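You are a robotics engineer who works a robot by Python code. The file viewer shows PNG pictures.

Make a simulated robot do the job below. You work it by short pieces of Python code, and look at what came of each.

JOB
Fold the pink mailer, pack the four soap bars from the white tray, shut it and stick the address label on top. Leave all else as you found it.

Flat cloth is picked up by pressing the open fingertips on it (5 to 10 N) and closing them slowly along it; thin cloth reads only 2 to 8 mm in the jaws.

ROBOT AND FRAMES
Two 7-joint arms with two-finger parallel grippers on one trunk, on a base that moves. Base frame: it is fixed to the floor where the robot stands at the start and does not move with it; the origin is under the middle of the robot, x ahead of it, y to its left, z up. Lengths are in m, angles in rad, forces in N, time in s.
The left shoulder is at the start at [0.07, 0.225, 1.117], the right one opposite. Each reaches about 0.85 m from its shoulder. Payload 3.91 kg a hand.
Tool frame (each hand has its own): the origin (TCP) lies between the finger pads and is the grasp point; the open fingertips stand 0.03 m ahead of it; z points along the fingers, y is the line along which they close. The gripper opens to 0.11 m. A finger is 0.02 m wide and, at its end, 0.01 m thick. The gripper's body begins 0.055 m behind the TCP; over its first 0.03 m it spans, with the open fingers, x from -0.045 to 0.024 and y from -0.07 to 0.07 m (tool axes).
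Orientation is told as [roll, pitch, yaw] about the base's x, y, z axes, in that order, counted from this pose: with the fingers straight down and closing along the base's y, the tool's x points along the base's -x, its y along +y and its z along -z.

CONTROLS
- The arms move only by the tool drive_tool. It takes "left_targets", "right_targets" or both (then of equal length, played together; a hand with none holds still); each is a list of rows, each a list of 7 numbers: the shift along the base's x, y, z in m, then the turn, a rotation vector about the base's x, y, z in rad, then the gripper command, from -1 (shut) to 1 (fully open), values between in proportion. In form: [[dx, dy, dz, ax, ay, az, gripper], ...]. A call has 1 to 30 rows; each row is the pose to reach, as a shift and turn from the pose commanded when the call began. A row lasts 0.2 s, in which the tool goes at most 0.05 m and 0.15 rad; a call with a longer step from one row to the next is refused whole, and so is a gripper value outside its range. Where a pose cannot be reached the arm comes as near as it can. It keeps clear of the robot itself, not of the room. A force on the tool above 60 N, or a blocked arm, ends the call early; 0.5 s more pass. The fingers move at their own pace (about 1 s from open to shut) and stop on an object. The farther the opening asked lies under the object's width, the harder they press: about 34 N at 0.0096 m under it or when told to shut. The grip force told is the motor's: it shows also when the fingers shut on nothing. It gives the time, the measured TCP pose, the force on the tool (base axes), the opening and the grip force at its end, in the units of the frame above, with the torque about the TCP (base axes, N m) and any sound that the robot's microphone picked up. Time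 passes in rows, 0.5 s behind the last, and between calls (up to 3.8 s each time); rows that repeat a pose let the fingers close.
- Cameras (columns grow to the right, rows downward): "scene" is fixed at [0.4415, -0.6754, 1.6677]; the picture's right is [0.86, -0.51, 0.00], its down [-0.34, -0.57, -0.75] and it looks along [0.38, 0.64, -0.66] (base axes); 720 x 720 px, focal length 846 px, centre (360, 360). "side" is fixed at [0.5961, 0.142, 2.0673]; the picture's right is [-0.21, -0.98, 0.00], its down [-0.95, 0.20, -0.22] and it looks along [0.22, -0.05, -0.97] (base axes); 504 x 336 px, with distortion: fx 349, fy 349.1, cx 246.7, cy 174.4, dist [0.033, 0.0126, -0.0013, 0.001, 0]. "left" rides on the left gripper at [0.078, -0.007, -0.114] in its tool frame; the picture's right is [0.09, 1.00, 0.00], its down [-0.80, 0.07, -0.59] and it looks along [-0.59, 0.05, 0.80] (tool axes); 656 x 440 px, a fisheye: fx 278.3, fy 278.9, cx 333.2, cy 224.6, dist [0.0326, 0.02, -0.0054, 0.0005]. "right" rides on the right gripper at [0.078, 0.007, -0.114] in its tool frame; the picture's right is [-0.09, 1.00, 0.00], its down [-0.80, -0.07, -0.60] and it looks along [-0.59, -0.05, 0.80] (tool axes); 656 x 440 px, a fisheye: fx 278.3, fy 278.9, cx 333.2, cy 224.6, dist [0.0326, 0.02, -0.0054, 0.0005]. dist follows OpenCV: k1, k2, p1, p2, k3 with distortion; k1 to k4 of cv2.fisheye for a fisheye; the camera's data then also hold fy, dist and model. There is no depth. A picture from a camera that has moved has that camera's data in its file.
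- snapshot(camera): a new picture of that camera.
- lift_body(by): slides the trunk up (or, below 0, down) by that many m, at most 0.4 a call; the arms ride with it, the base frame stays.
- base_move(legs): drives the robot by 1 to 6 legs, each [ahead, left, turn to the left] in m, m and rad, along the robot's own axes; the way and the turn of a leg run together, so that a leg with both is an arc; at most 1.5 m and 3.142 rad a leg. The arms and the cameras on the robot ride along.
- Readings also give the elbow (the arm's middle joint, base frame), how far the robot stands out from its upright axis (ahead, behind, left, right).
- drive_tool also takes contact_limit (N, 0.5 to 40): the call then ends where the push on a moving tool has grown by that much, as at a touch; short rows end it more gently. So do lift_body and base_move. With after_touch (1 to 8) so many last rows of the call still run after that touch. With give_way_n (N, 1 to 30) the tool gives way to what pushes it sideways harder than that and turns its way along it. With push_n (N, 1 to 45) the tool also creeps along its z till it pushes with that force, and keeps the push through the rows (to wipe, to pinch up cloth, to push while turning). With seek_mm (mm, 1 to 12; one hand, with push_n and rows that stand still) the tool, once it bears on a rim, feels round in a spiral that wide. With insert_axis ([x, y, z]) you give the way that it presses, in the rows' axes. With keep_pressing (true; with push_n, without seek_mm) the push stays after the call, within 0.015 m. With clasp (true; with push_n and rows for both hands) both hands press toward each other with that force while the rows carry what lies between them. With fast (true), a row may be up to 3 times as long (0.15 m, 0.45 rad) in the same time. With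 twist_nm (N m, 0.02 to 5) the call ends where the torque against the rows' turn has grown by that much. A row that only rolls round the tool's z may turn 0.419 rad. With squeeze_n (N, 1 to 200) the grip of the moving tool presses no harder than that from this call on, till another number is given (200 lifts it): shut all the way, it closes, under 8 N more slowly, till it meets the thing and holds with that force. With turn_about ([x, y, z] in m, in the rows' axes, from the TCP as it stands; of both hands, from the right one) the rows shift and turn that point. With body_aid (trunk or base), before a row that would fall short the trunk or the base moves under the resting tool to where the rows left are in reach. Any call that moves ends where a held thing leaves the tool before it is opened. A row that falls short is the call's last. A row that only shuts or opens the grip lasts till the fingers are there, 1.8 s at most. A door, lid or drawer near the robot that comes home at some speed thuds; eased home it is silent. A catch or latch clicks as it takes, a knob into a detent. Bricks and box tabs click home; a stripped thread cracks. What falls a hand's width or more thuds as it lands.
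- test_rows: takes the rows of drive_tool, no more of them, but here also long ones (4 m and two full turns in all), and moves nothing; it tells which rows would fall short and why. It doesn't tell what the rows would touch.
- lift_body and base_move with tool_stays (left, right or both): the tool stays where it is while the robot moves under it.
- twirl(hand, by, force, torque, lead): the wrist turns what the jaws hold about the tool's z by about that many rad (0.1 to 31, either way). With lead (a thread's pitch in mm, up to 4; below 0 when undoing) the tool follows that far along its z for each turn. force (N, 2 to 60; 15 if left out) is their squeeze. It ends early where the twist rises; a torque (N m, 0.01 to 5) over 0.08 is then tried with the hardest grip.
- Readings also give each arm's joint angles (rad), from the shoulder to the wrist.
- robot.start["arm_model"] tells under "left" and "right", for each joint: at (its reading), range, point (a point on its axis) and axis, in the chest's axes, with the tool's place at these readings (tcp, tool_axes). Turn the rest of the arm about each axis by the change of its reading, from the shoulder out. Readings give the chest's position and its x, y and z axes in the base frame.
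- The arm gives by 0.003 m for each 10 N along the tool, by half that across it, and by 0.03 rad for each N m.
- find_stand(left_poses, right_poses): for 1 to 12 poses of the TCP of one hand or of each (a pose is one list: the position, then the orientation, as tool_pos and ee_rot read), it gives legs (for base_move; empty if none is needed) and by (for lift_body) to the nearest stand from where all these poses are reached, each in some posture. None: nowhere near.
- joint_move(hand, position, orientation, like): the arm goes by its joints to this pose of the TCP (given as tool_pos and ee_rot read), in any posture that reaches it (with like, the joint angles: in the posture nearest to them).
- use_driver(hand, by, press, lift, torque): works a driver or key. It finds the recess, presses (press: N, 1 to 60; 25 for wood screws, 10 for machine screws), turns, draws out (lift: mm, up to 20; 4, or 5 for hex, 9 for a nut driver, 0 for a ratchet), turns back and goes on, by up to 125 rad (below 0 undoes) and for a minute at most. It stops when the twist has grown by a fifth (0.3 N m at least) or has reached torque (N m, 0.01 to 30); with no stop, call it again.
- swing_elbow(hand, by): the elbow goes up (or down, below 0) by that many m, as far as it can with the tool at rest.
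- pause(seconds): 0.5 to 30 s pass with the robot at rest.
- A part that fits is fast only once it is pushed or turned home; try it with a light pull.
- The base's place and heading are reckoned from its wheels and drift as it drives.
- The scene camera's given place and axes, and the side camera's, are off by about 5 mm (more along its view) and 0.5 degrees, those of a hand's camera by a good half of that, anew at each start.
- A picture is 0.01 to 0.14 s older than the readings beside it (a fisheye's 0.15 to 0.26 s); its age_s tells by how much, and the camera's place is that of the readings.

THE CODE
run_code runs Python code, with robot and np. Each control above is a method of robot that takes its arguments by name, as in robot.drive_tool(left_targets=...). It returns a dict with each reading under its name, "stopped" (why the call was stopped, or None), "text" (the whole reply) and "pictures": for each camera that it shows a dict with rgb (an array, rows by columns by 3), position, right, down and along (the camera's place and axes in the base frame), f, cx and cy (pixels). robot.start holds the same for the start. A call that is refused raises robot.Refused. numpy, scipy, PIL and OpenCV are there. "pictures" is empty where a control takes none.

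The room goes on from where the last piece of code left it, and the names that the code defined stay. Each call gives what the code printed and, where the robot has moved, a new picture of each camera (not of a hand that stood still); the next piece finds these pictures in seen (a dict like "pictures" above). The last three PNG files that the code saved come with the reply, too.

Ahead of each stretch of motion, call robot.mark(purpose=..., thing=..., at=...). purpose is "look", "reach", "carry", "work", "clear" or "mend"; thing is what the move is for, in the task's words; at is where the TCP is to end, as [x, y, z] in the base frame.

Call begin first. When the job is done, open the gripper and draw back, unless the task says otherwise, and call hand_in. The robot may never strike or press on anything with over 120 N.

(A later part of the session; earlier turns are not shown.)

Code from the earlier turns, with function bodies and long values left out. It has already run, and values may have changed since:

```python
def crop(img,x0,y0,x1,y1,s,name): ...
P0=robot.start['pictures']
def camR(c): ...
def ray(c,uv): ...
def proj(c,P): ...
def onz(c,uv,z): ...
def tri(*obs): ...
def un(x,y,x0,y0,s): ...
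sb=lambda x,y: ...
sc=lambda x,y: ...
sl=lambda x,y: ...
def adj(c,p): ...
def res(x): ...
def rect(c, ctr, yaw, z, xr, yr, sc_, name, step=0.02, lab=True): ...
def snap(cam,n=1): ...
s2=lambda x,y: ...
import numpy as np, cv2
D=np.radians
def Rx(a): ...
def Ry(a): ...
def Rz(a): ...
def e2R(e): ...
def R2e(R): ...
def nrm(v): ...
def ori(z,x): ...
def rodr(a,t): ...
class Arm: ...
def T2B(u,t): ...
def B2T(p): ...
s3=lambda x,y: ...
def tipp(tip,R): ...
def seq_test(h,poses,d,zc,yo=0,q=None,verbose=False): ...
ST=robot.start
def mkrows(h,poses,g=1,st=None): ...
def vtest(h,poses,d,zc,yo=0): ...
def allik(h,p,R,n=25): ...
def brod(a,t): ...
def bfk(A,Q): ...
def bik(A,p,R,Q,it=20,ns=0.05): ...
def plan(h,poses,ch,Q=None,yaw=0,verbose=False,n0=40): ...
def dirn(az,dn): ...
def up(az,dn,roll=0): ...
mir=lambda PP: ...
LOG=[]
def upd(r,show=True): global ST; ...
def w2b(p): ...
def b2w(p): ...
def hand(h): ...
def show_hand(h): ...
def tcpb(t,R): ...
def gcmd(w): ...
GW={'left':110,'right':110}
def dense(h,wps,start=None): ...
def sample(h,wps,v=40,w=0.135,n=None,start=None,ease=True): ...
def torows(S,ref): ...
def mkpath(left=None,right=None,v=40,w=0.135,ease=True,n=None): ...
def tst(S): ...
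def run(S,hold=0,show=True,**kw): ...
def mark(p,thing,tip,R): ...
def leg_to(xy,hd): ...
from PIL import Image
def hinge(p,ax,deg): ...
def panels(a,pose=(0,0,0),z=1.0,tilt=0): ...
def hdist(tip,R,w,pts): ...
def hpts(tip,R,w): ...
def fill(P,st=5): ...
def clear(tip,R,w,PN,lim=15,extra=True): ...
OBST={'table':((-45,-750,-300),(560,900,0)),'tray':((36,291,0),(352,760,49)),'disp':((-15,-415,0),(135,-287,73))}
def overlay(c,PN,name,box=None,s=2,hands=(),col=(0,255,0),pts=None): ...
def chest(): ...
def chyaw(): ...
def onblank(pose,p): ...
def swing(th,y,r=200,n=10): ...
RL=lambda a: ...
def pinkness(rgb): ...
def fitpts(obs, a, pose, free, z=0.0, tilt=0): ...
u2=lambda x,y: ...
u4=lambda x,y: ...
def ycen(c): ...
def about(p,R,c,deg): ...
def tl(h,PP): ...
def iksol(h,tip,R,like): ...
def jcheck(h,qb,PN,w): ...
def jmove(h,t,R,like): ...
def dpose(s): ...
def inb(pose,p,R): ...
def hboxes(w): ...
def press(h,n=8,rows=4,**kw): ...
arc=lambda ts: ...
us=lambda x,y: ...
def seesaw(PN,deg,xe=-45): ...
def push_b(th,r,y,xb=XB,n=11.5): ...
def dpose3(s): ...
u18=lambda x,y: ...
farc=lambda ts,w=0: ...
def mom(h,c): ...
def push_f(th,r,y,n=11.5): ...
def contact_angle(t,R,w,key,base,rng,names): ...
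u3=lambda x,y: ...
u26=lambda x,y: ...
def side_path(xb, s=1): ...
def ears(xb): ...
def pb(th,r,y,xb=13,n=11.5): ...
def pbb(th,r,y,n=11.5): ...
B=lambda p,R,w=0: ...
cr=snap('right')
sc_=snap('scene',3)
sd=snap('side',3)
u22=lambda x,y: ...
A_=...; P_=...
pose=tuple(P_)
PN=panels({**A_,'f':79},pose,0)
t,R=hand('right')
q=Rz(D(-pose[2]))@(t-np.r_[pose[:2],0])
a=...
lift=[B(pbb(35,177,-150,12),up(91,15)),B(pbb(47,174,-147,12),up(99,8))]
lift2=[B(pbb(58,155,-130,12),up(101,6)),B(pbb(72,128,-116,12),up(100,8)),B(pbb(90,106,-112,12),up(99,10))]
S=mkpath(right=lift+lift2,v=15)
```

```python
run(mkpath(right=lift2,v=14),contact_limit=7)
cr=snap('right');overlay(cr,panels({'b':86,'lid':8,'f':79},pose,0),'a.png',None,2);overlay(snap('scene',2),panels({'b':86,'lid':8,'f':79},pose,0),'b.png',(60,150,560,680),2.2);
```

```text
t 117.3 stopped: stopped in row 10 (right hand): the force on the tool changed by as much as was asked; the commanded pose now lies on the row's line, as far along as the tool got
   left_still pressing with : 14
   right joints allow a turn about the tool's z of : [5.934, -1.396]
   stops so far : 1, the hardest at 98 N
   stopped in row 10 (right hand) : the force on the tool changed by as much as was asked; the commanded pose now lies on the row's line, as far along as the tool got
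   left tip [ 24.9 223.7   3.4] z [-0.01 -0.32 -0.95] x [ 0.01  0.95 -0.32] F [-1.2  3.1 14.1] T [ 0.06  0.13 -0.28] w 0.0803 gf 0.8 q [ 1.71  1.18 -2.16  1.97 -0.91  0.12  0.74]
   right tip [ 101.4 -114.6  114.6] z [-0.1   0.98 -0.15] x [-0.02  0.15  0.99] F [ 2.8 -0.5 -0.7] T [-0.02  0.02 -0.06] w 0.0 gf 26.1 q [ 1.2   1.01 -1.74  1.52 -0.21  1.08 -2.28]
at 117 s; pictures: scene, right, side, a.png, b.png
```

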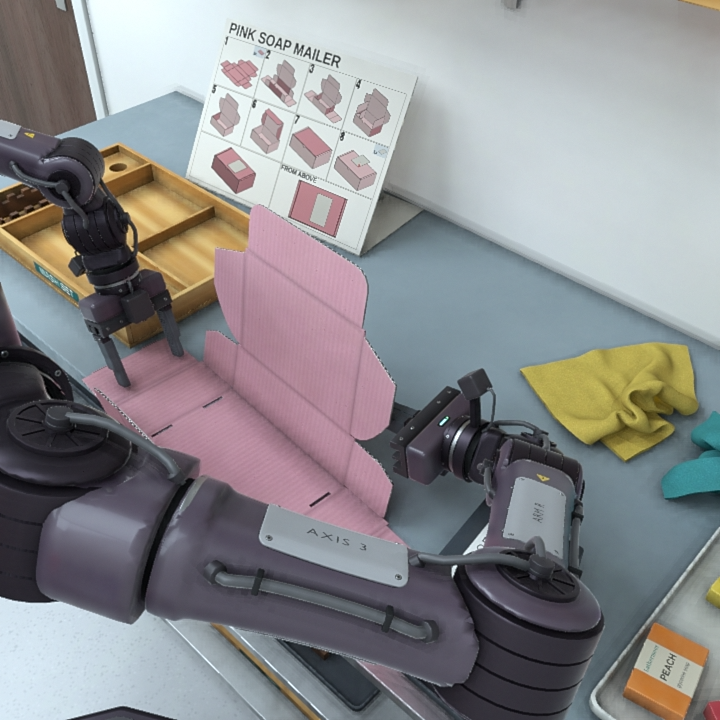

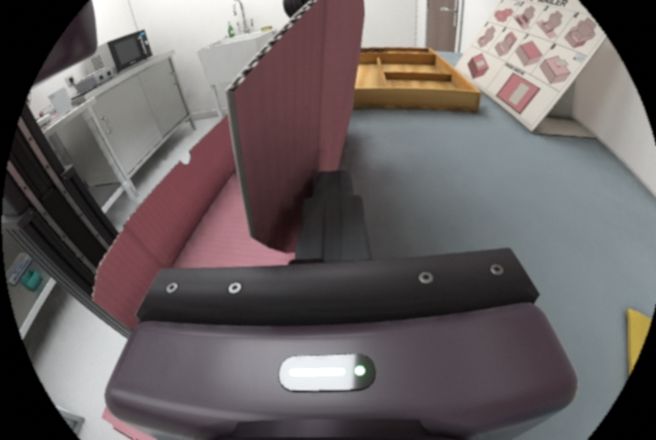

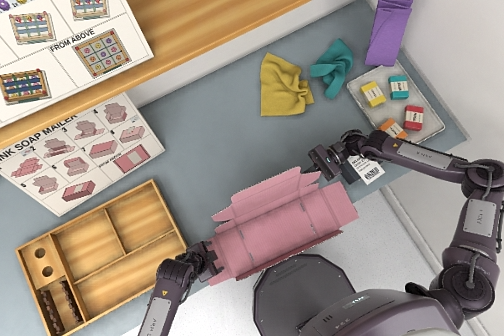

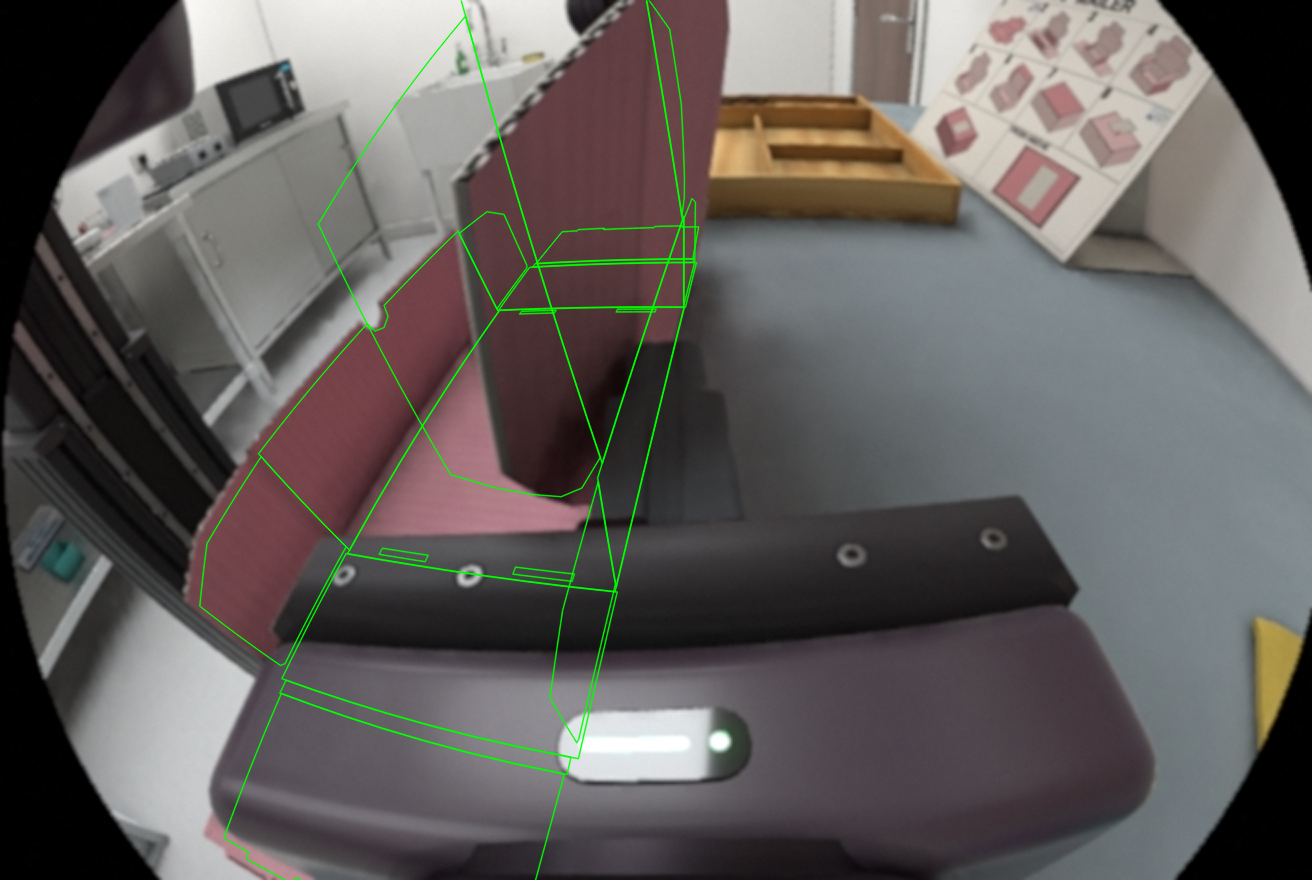

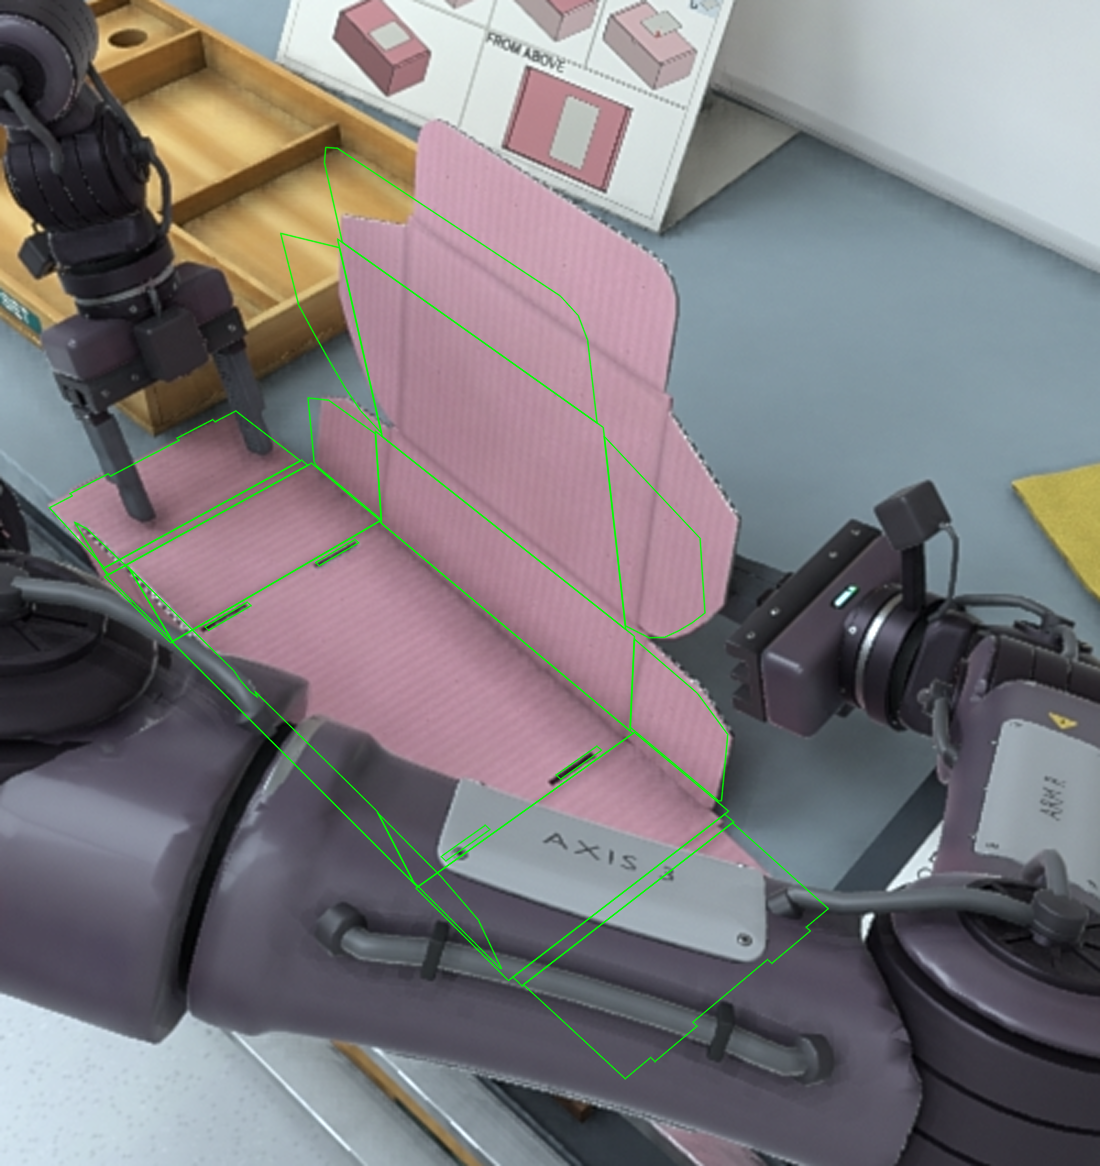

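```python
sc_=snap('scene',2)
A_,P_,_,_=fitpts([(sc_,'slotL0','c',u22(335,554)),(sc_,'slotR0','c',u22(572,767)),(sc_,'iL',1,u22(50,506)),(sc_,'wR',6,u22(738,516)),(sc_,'wL',6,u22(344,215)),(sc_,'lid',3,u22(669,397)),(sc_,'ebL',3,u22(321,398)),(sc_,'lid',1,u22(394,430))],{'b':80,'lid':0,'f':79},pose,['X','Y','yaw','b','lid'],0.5)
pose=tuple(P_)
t,R=hand('right');q=Rz(D(-pose[2]))@(t-np.r_[pose[:2],0]);print(q,np.hypot(q[0]-76,q[2]),np.degrees(np.arctan2(q[2],q[0]-76)))
press('left',26,4,show=False)
y=q[1]
ov=[B(pbb(95,113,y,12),up(100,9)),B(pbb(110,110,y,13),up(100,8)),B(pbb(125,107,y,14),up(100,6)),B(pbb(137,105,y,14),up(100,5))]
S=mkpath(right=ov,v=12);tst(S)
print([{k:v for k,v in clear(t,R,w,panels({'b':a,'lid':10,'f':79},pose,0),12).items() if 'fing' not in k} for (t,R,w),a in zip(ov,(91,106,121,133))])
run(S,contact_limit=8)
cr=snap('right');overlay(cr,panels({'b':133,'lid':10,'f':79},pose,0),'a.png',None,2);overlay(snap('scene',2),panels({'b':133,'lid':10,'f':79},pose,0),'b.png',(0,200,500,680),2.2);
```

```text
{'X': -3.5, 'Y': 5.7, 'yaw': -5.1, 'b': 79.1, 'lid': 0.5} res [ 0.4 -0.4 -1.5  1.3  0.8 -1.6  4.2 -0.3 -2.2 -1.3 -1.6  1.  -0.6 -1.7 -0.   1.5]
[ 115.246  -110.3652  114.5624] 121.09829776540344 71.08994521678798
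right 11 rows / 1 : every row is in reach
[{}, {}, {'disp': 2}, {'disp': -13}]
t 123.5 stopped: None
   left_still pressing with : 26
   right joints allow a turn about the tool's z of : [5.934, -0.873]
   the right wrist leant on something, up to 56 N : 
   hardest press of base, trunk or arm so far : 55 N
   stops so far : 1, the hardest at 98 N
   left tip [ 25.  223.5   3.3] z [-0.01 -0.32 -0.95] x [ 0.02  0.95 -0.32] F [-0.9  5.9 25.7] T [ 0.18  0.27 -0.41] w 0.0803 gf 0.8 q [ 1.71  1.17 -2.15  1.96 -0.9   0.13  0.74]
   right tip [   5.3 -105.    92.2] z [-0.07  0.99 -0.09] x [-0.05  0.09  1.  ] F [-0.2 -3.   1.3] T [-0.02  0.02 -0.01] w 0.0 gf 26.2 q [ 1.04  1.18 -1.78  1.78 -0.07  0.98 -2.4 ]
at 124 s; hardest press of base, trunk or arm so far: 55 N; pictures: scene, right, side, a.png, b.png
```

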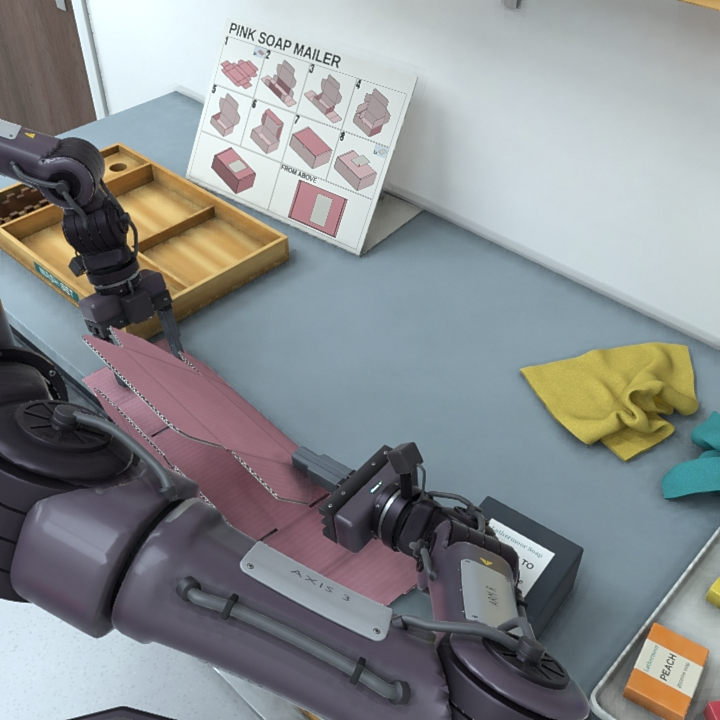

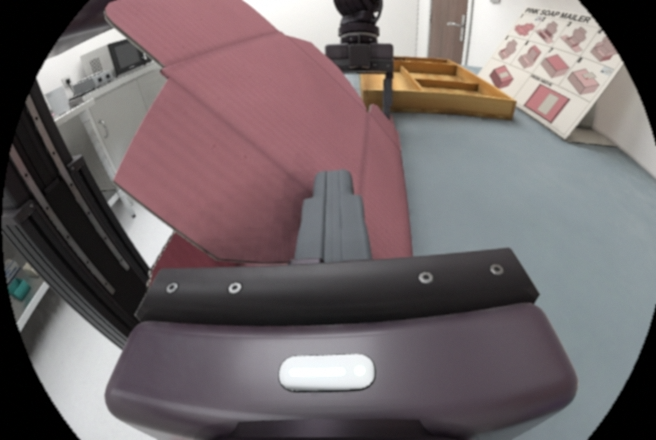

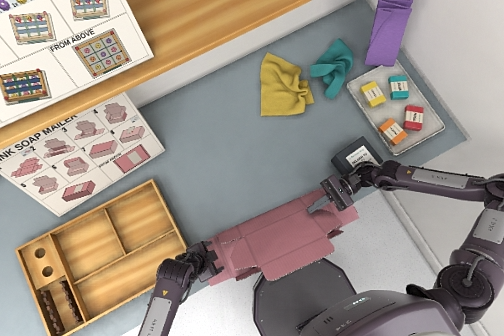

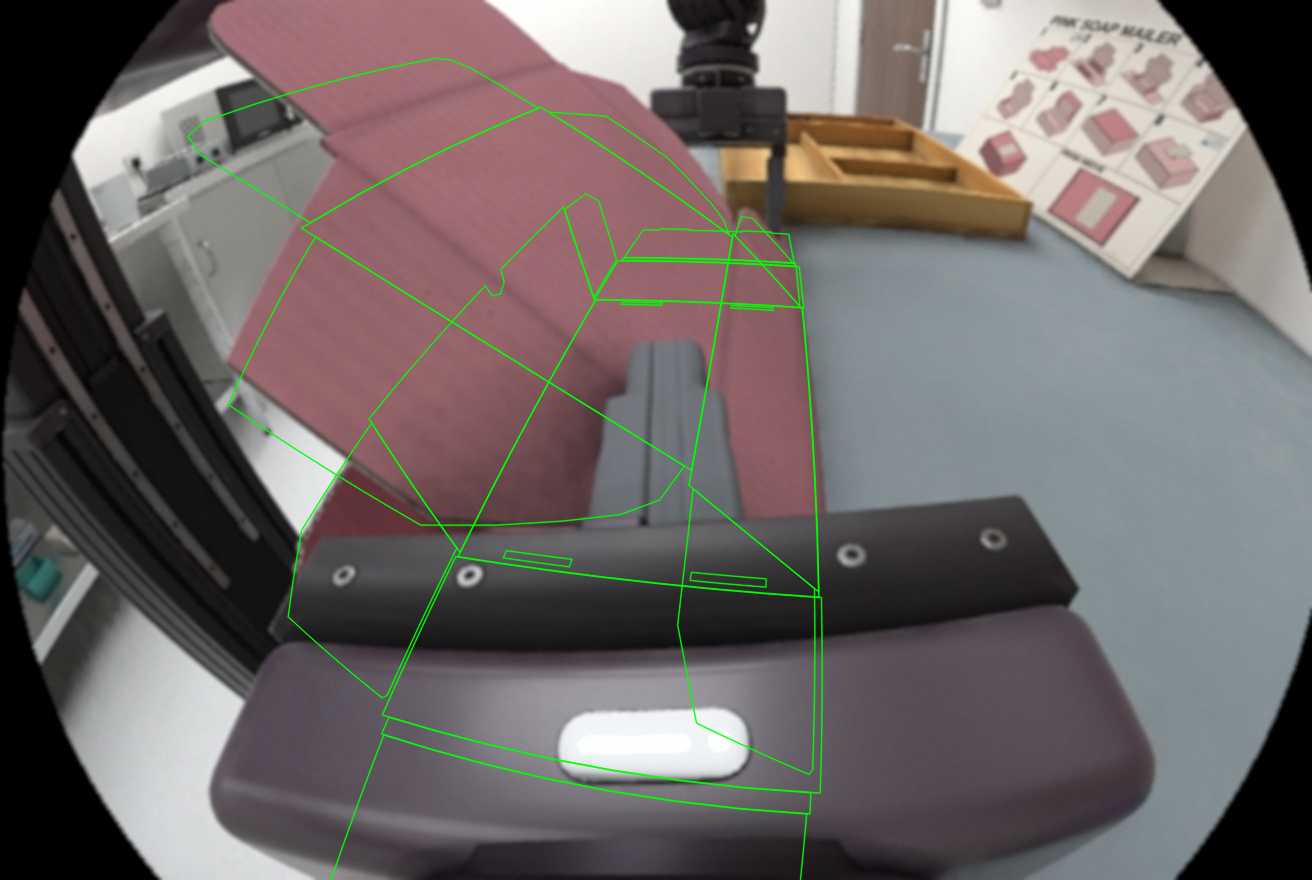

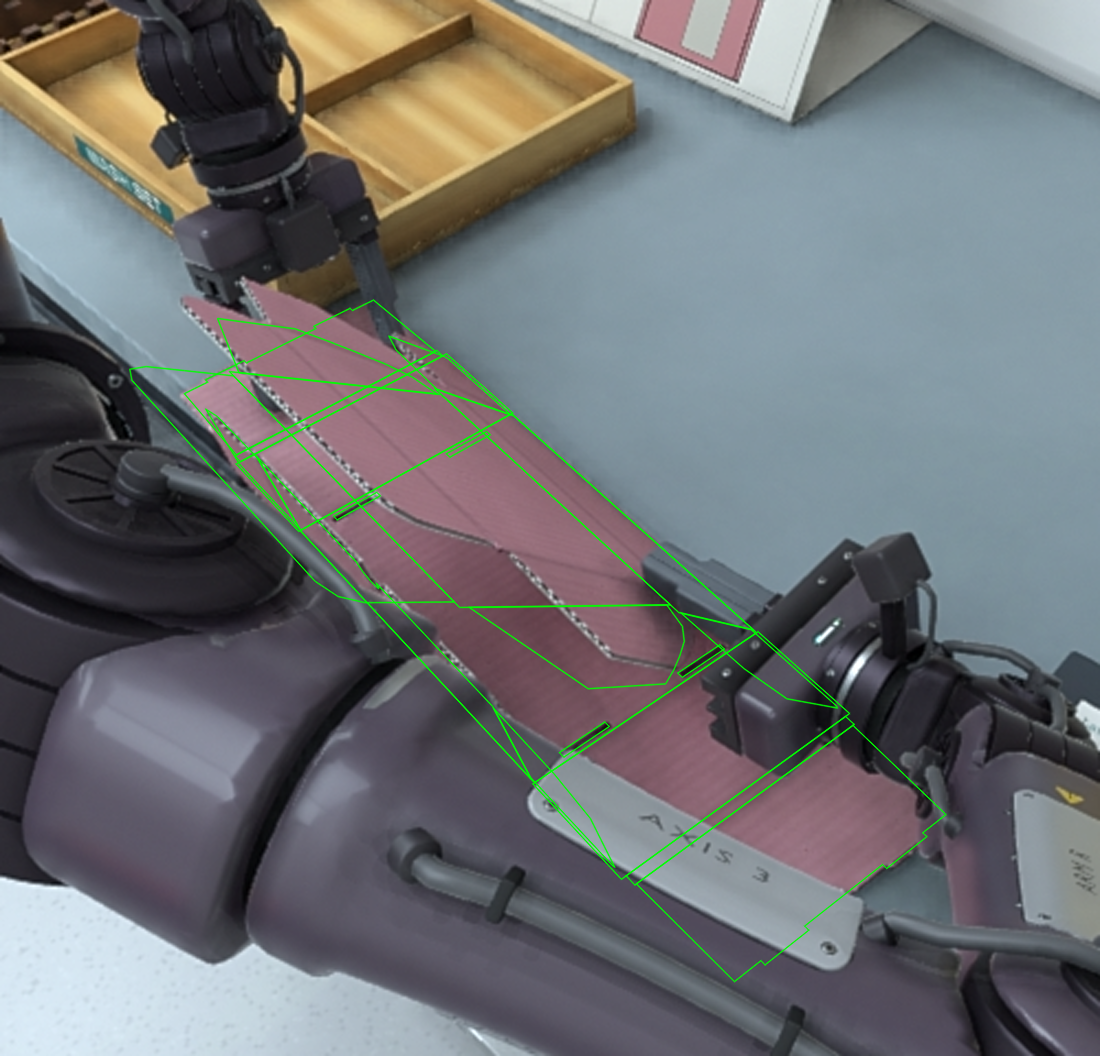

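```python
def gate(S,lim=8,skip=()):
    bad=[]
    for h in S:
        for i,(t,R,w) in enumerate(S[h]):
            c={k:v for k,v in clear(t,R,w,{},lim).items() if k not in skip}
            if c: bad.append((h,i,c))
    if bad: raise RuntimeError('too near: %s'%bad)
t,R=hand('right')
Rn=inb(pose,np.zeros(3),up(96,19))[1]
print(clear(t,R,0,{},30),clear(t,Rn,0,panels({'b':130,'lid':3,'f':79},pose,0),30))
mark('mend','pink mailer back wall',t,Rn)
S={'right':sample('right',[(t+[0,0,1],Rn,0)],w=0.08,ease=False)};gate({'right':S['right'][-1:]});run(S)
sc_=snap('scene',3);sd=snap('side',3);cr=snap('right',2)
a=np.hstack([cv2.resize(im[125:200,320:400],None,fx=7,fy=7,interpolation=cv2.INTER_CUBIC) for im in(P0['side']['rgb'],sd['rgb'])]);Image.fromarray(a).save('c.png')
overlay(cr,panels({'b':130,'lid':3,'f':79},pose,0),'a.png',None,2);overlay(sc_,panels({'b':130,'lid':3,'f':79},pose,0),'b.png',(50,280,600,680),2.2);
```

```text
{'disp': -4} {'back:fing': 26, 'lid:fing': 5, 'ebR:fing': 28, 'wR:fing': 4, 'wR:BODY': 17}
t 124.7 stopped: None
   left_still pressing with : 26
   right joints allow a turn about the tool's z of : [5.411, -0.698]
   the right wrist leant on something, up to 59 N : 
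   hardest press of base, trunk or arm so far : 59 N
   stops so far : 1, the hardest at 98 N
   left tip [ 25.  223.5   3.2] z [-0.01 -0.32 -0.95] x [ 0.02  0.95 -0.32] F [-3.7  6.2 24.3] T [ 0.17  0.19 -0.43] w 0.0803 gf 0.2 q [ 1.71  1.18 -2.15  1.96 -0.91  0.13  0.74]
   right tip [  -5.5 -104.8   84.1] z [-0.02  0.94 -0.33] x [0.04 0.33 0.94] F [0.9 1.1 0.2] T [-0.   -0.01 -0.05] w 0.0 gf 26.6 q [ 1.16  1.28 -1.79  1.97 -0.3   0.7  -2.37]
at 125 s; hardest press of base, trunk or arm so far: 59 N; pictures: scene, right, side, c.png, a.png, b.png
```

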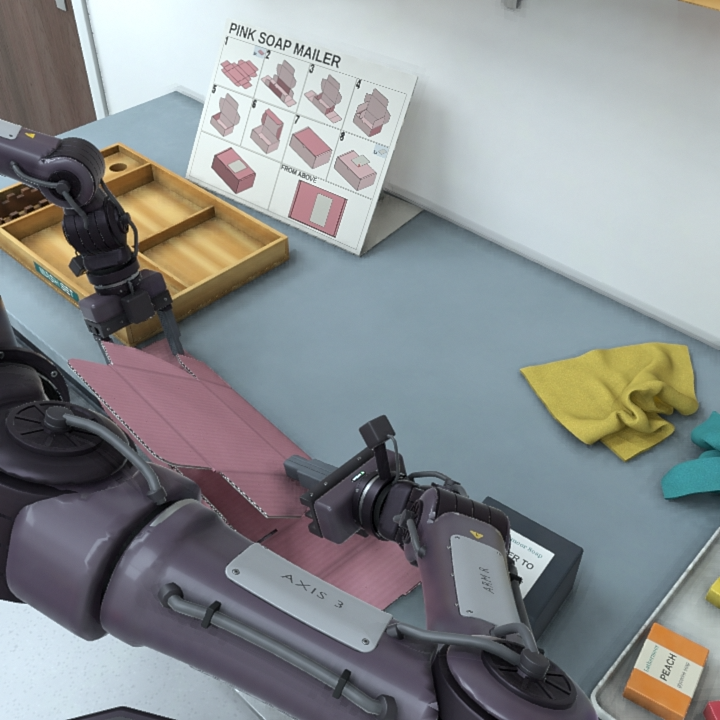

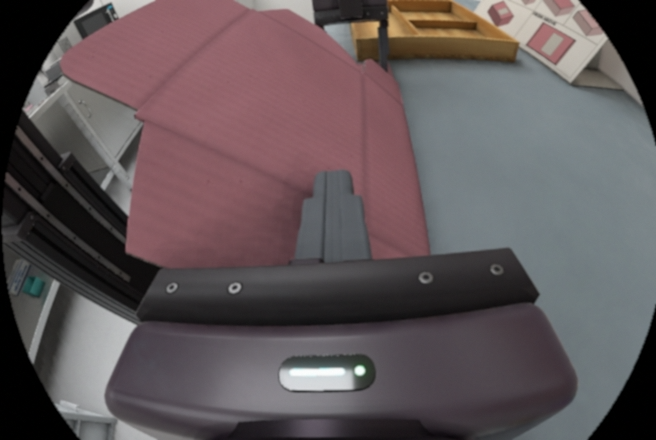

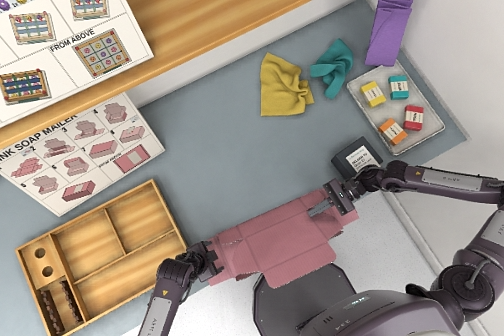

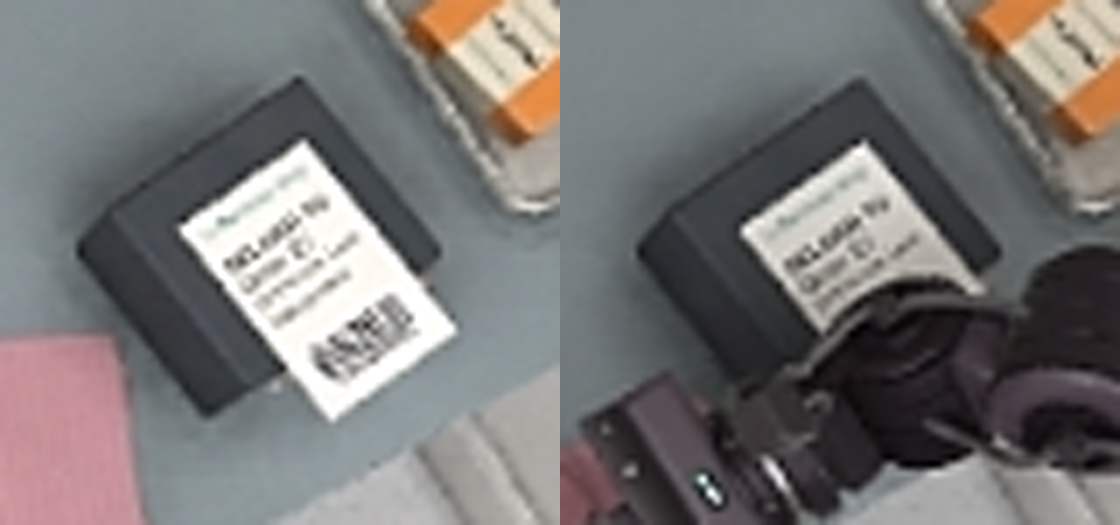

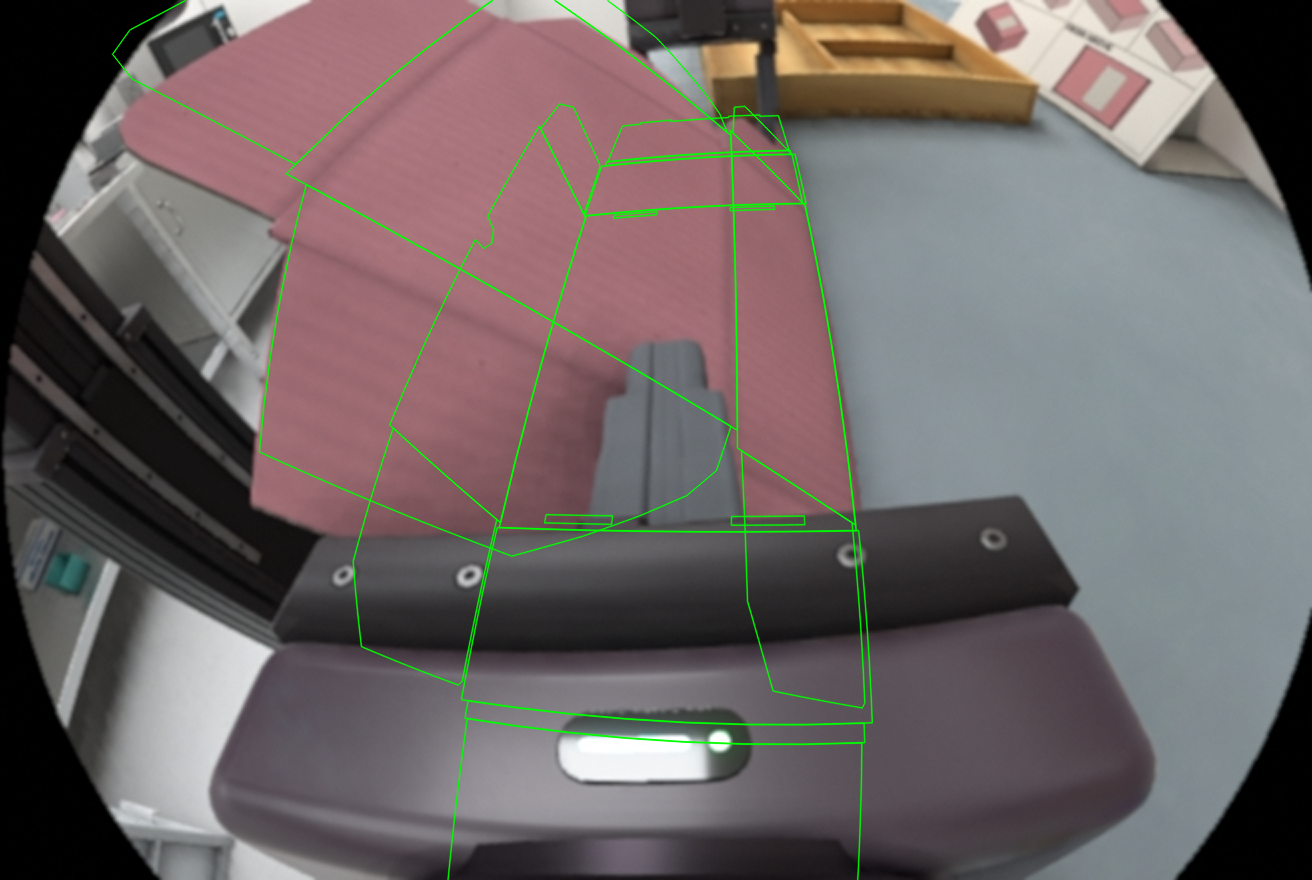

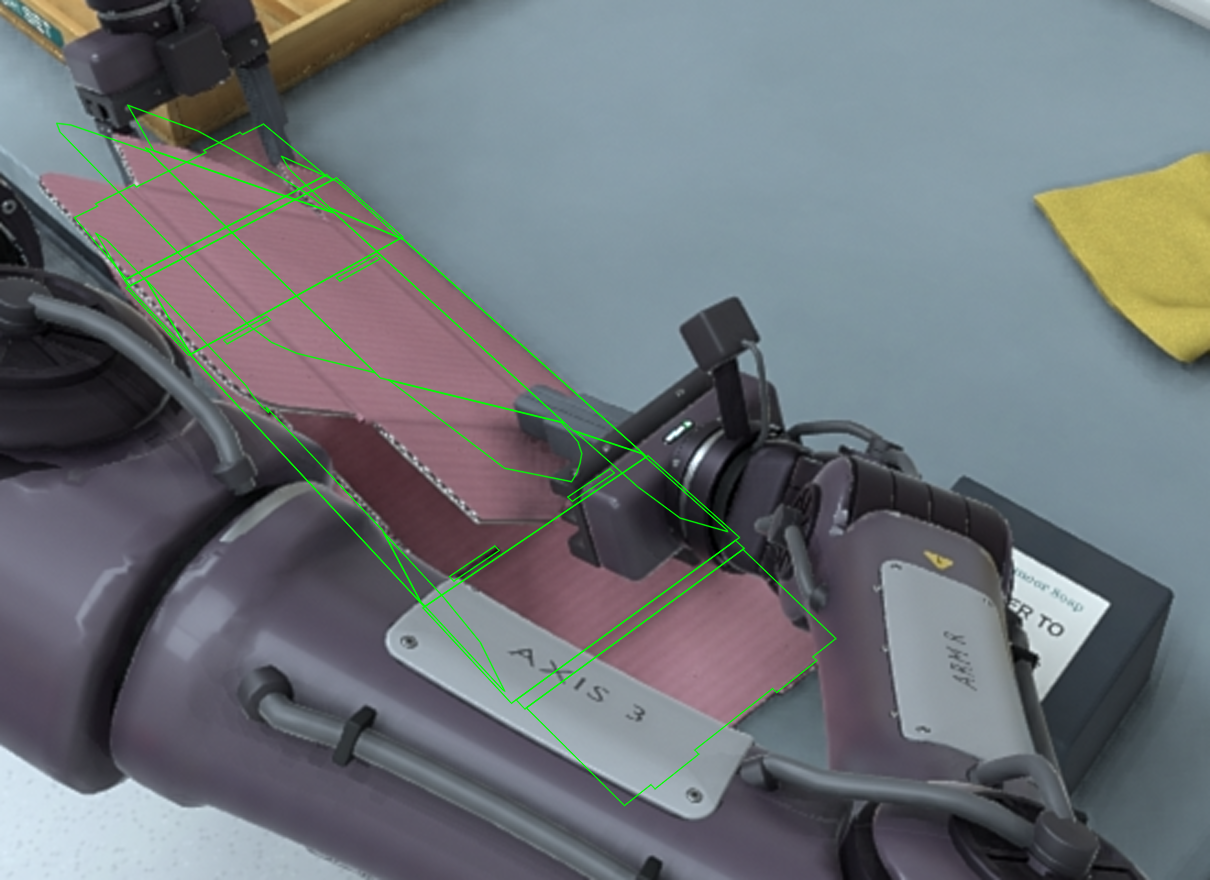

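```python
A_,P_,_,_=fitpts([(sc_,'wR',6,un(478,521,50,280,2.2)),(sc_,'wL',6,un(113,136,50,280,2.2)),(sc_,'lid',3,un(362,416,50,280,2.2)),(sc_,'lid',2,un(137,183,50,280,2.2)),(sc_,'ebL',3,un(284,166,50,280,2.2))],{'b':130,'lid':5,'f':79},pose,['b','lid'],0.5)
mark('work','pink mailer back wall',*hand('right'))
r=upd(robot.pause(seconds=12))
OBST['disp']=((-18,-418,0),(140,-285,76))
t,R=hand('right');q=Rz(D(-pose[2]))@(t-np.r_[pose[:2],0]);y=q[1]
ret=[B(pbb(120,108,y,14),up(96,19)),B(pbb(95,111,y,13),up(96,19)),B(pbb(72,113,y,13),up(96,20)),B((128,-150,95),up(95,27)),B((120,-176,52),up(90,38))]
S=mkpath(right=ret,v=22);tst(S);gate(S)
print([{k:v for k,v in clear(t,R,w,panels({'b':80,'lid':0,'f':79},pose,0),10).items()} for t,R,w in S['right'][6:]])
```

```text
{'b': 139.2, 'lid': -1.9} res [ 1.2 -7.4 -1.9 -0.3 -3.4  0.9 -6.2  0.2 -4.7  0.6]
t 136.7 stopped: None
   left_mean force : [-4.67, 4.74, 25.34]
   left_still pressing with : 26
   right_mean force : [0.21, 1.44, 1.58]
   hardest press of base, trunk or arm so far : 59 N
   stops so far : 1, the hardest at 98 N
   left tip [ 25.  223.4   3.2] z [-0.01 -0.32 -0.95] x [ 0.02  0.95 -0.32] F [-3.   6.2 24.7] T [ 0.15  0.15 -0.35] w 0.0803 gf 0.5 q [ 1.71  1.18 -2.15  1.96 -0.91  0.13  0.74]
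   right tip [  -5.7 -105.    83.9] z [-0.02  0.95 -0.33] x [0.04 0.33 0.94] F [0.8 1.9 0.8] T [ 0.05 -0.   -0.06] w 0.0 gf 26.7 q [ 1.16  1.28 -1.79  1.96 -0.3   0.7  -2.37]
right 11 rows / 1 : every row is in reach
Traceback (most recent call last):
  File "code63", line 8, in <module>
    S=mkpath(right=ret,v=22);tst(S);gate(S)
                                    ~~~~^^^
  File "code62", line 8, in gate
    if bad: raise RuntimeError('too near: %s'%bad)
            ^^^^^^^^^^^^^^^^^^^^^^^^^^^^^^^^^^^^^^
RuntimeError: too near: [('right', 9, {'disp': 8}), ('right', 10, {'disp': 1})]
at 137 s; hardest press of base, trunk or arm so far: 59 N; pictures: scene, side
```

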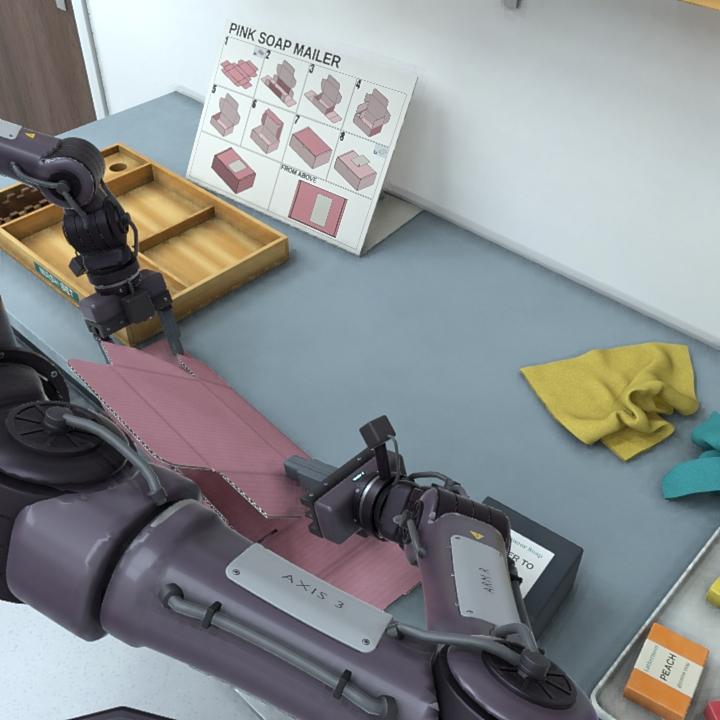

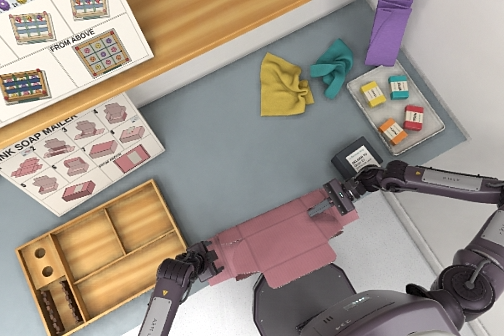

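```python
import inspect, os
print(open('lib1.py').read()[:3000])
cs=snap('scene');cd=snap('side');cl=snap('left');cr=snap('right')
Image.fromarray(cv2.resize(cs['rgb'],None,fx=1.5,fy=1.5,interpolation=cv2.INTER_CUBIC)).save('a.png')
Image.fromarray(cv2.resize(cd['rgb'],None,fx=2.5,fy=2.5,interpolation=cv2.INTER_CUBIC)).save('b.png')
Image.fromarray(np.vstack([cl['rgb'],cr['rgb']])).resize((984,1320)).save('c.png')
show_hand('left');show_hand('right');print(pose,chest(),chyaw(),GW)
print(ST['text'])
```

```text
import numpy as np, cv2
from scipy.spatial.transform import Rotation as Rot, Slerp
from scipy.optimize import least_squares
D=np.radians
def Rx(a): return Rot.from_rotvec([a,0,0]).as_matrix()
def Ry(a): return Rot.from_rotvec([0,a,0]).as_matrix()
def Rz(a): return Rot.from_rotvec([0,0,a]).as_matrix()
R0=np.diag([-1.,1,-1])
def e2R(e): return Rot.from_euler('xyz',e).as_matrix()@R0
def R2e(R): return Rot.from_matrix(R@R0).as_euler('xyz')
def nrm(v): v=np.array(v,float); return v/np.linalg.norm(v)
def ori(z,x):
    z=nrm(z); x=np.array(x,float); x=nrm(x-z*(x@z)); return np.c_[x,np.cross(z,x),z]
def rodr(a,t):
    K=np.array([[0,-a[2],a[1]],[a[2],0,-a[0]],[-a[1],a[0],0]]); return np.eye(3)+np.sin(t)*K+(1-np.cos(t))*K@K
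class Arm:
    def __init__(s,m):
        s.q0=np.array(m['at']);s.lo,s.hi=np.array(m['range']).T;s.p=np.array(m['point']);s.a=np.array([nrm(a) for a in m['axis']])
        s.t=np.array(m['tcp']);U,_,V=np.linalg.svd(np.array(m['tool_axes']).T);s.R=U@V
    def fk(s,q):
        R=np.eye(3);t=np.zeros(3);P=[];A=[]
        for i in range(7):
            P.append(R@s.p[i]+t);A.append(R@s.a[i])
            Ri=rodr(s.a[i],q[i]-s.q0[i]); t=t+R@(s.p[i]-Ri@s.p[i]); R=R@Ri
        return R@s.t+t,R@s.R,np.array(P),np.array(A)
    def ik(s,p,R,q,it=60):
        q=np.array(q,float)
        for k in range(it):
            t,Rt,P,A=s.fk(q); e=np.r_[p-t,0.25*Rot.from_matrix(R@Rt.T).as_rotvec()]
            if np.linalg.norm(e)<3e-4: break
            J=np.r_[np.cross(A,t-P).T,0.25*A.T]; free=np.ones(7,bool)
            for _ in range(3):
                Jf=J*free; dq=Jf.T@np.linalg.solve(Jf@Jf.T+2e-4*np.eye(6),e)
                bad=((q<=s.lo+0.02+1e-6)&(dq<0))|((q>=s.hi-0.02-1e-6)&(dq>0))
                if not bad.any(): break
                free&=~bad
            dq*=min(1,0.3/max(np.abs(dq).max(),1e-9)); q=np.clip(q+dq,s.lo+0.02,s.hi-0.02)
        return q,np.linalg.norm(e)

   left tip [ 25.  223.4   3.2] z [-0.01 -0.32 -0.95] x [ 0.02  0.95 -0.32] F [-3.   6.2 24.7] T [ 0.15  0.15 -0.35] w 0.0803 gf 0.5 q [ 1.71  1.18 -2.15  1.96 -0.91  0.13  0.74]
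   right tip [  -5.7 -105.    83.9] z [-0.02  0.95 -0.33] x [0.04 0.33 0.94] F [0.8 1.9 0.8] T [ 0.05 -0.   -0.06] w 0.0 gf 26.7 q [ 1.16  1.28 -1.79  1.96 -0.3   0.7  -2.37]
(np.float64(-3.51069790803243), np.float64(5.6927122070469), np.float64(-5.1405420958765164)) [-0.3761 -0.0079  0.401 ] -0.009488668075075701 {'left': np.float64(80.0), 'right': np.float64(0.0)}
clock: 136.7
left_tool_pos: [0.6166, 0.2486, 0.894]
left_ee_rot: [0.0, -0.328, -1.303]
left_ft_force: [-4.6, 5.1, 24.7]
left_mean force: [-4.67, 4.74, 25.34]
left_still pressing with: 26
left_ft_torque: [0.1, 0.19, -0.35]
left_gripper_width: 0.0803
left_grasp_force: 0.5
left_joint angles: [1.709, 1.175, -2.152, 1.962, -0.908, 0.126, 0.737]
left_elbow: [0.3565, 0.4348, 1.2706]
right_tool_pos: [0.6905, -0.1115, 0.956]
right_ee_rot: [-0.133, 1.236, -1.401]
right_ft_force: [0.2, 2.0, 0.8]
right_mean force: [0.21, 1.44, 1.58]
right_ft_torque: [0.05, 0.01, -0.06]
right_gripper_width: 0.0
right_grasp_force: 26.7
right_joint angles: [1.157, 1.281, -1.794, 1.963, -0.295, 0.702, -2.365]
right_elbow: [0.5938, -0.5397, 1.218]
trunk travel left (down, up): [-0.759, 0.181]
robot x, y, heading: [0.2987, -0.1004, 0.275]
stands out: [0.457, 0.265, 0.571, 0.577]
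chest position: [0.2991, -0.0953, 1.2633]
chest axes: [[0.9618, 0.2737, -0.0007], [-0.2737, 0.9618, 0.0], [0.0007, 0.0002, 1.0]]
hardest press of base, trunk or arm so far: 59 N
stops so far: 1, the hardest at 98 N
at 137 s; hardest press of base, trunk or arm so far: 59 N; pictures: a.png, b.png, c.png
```

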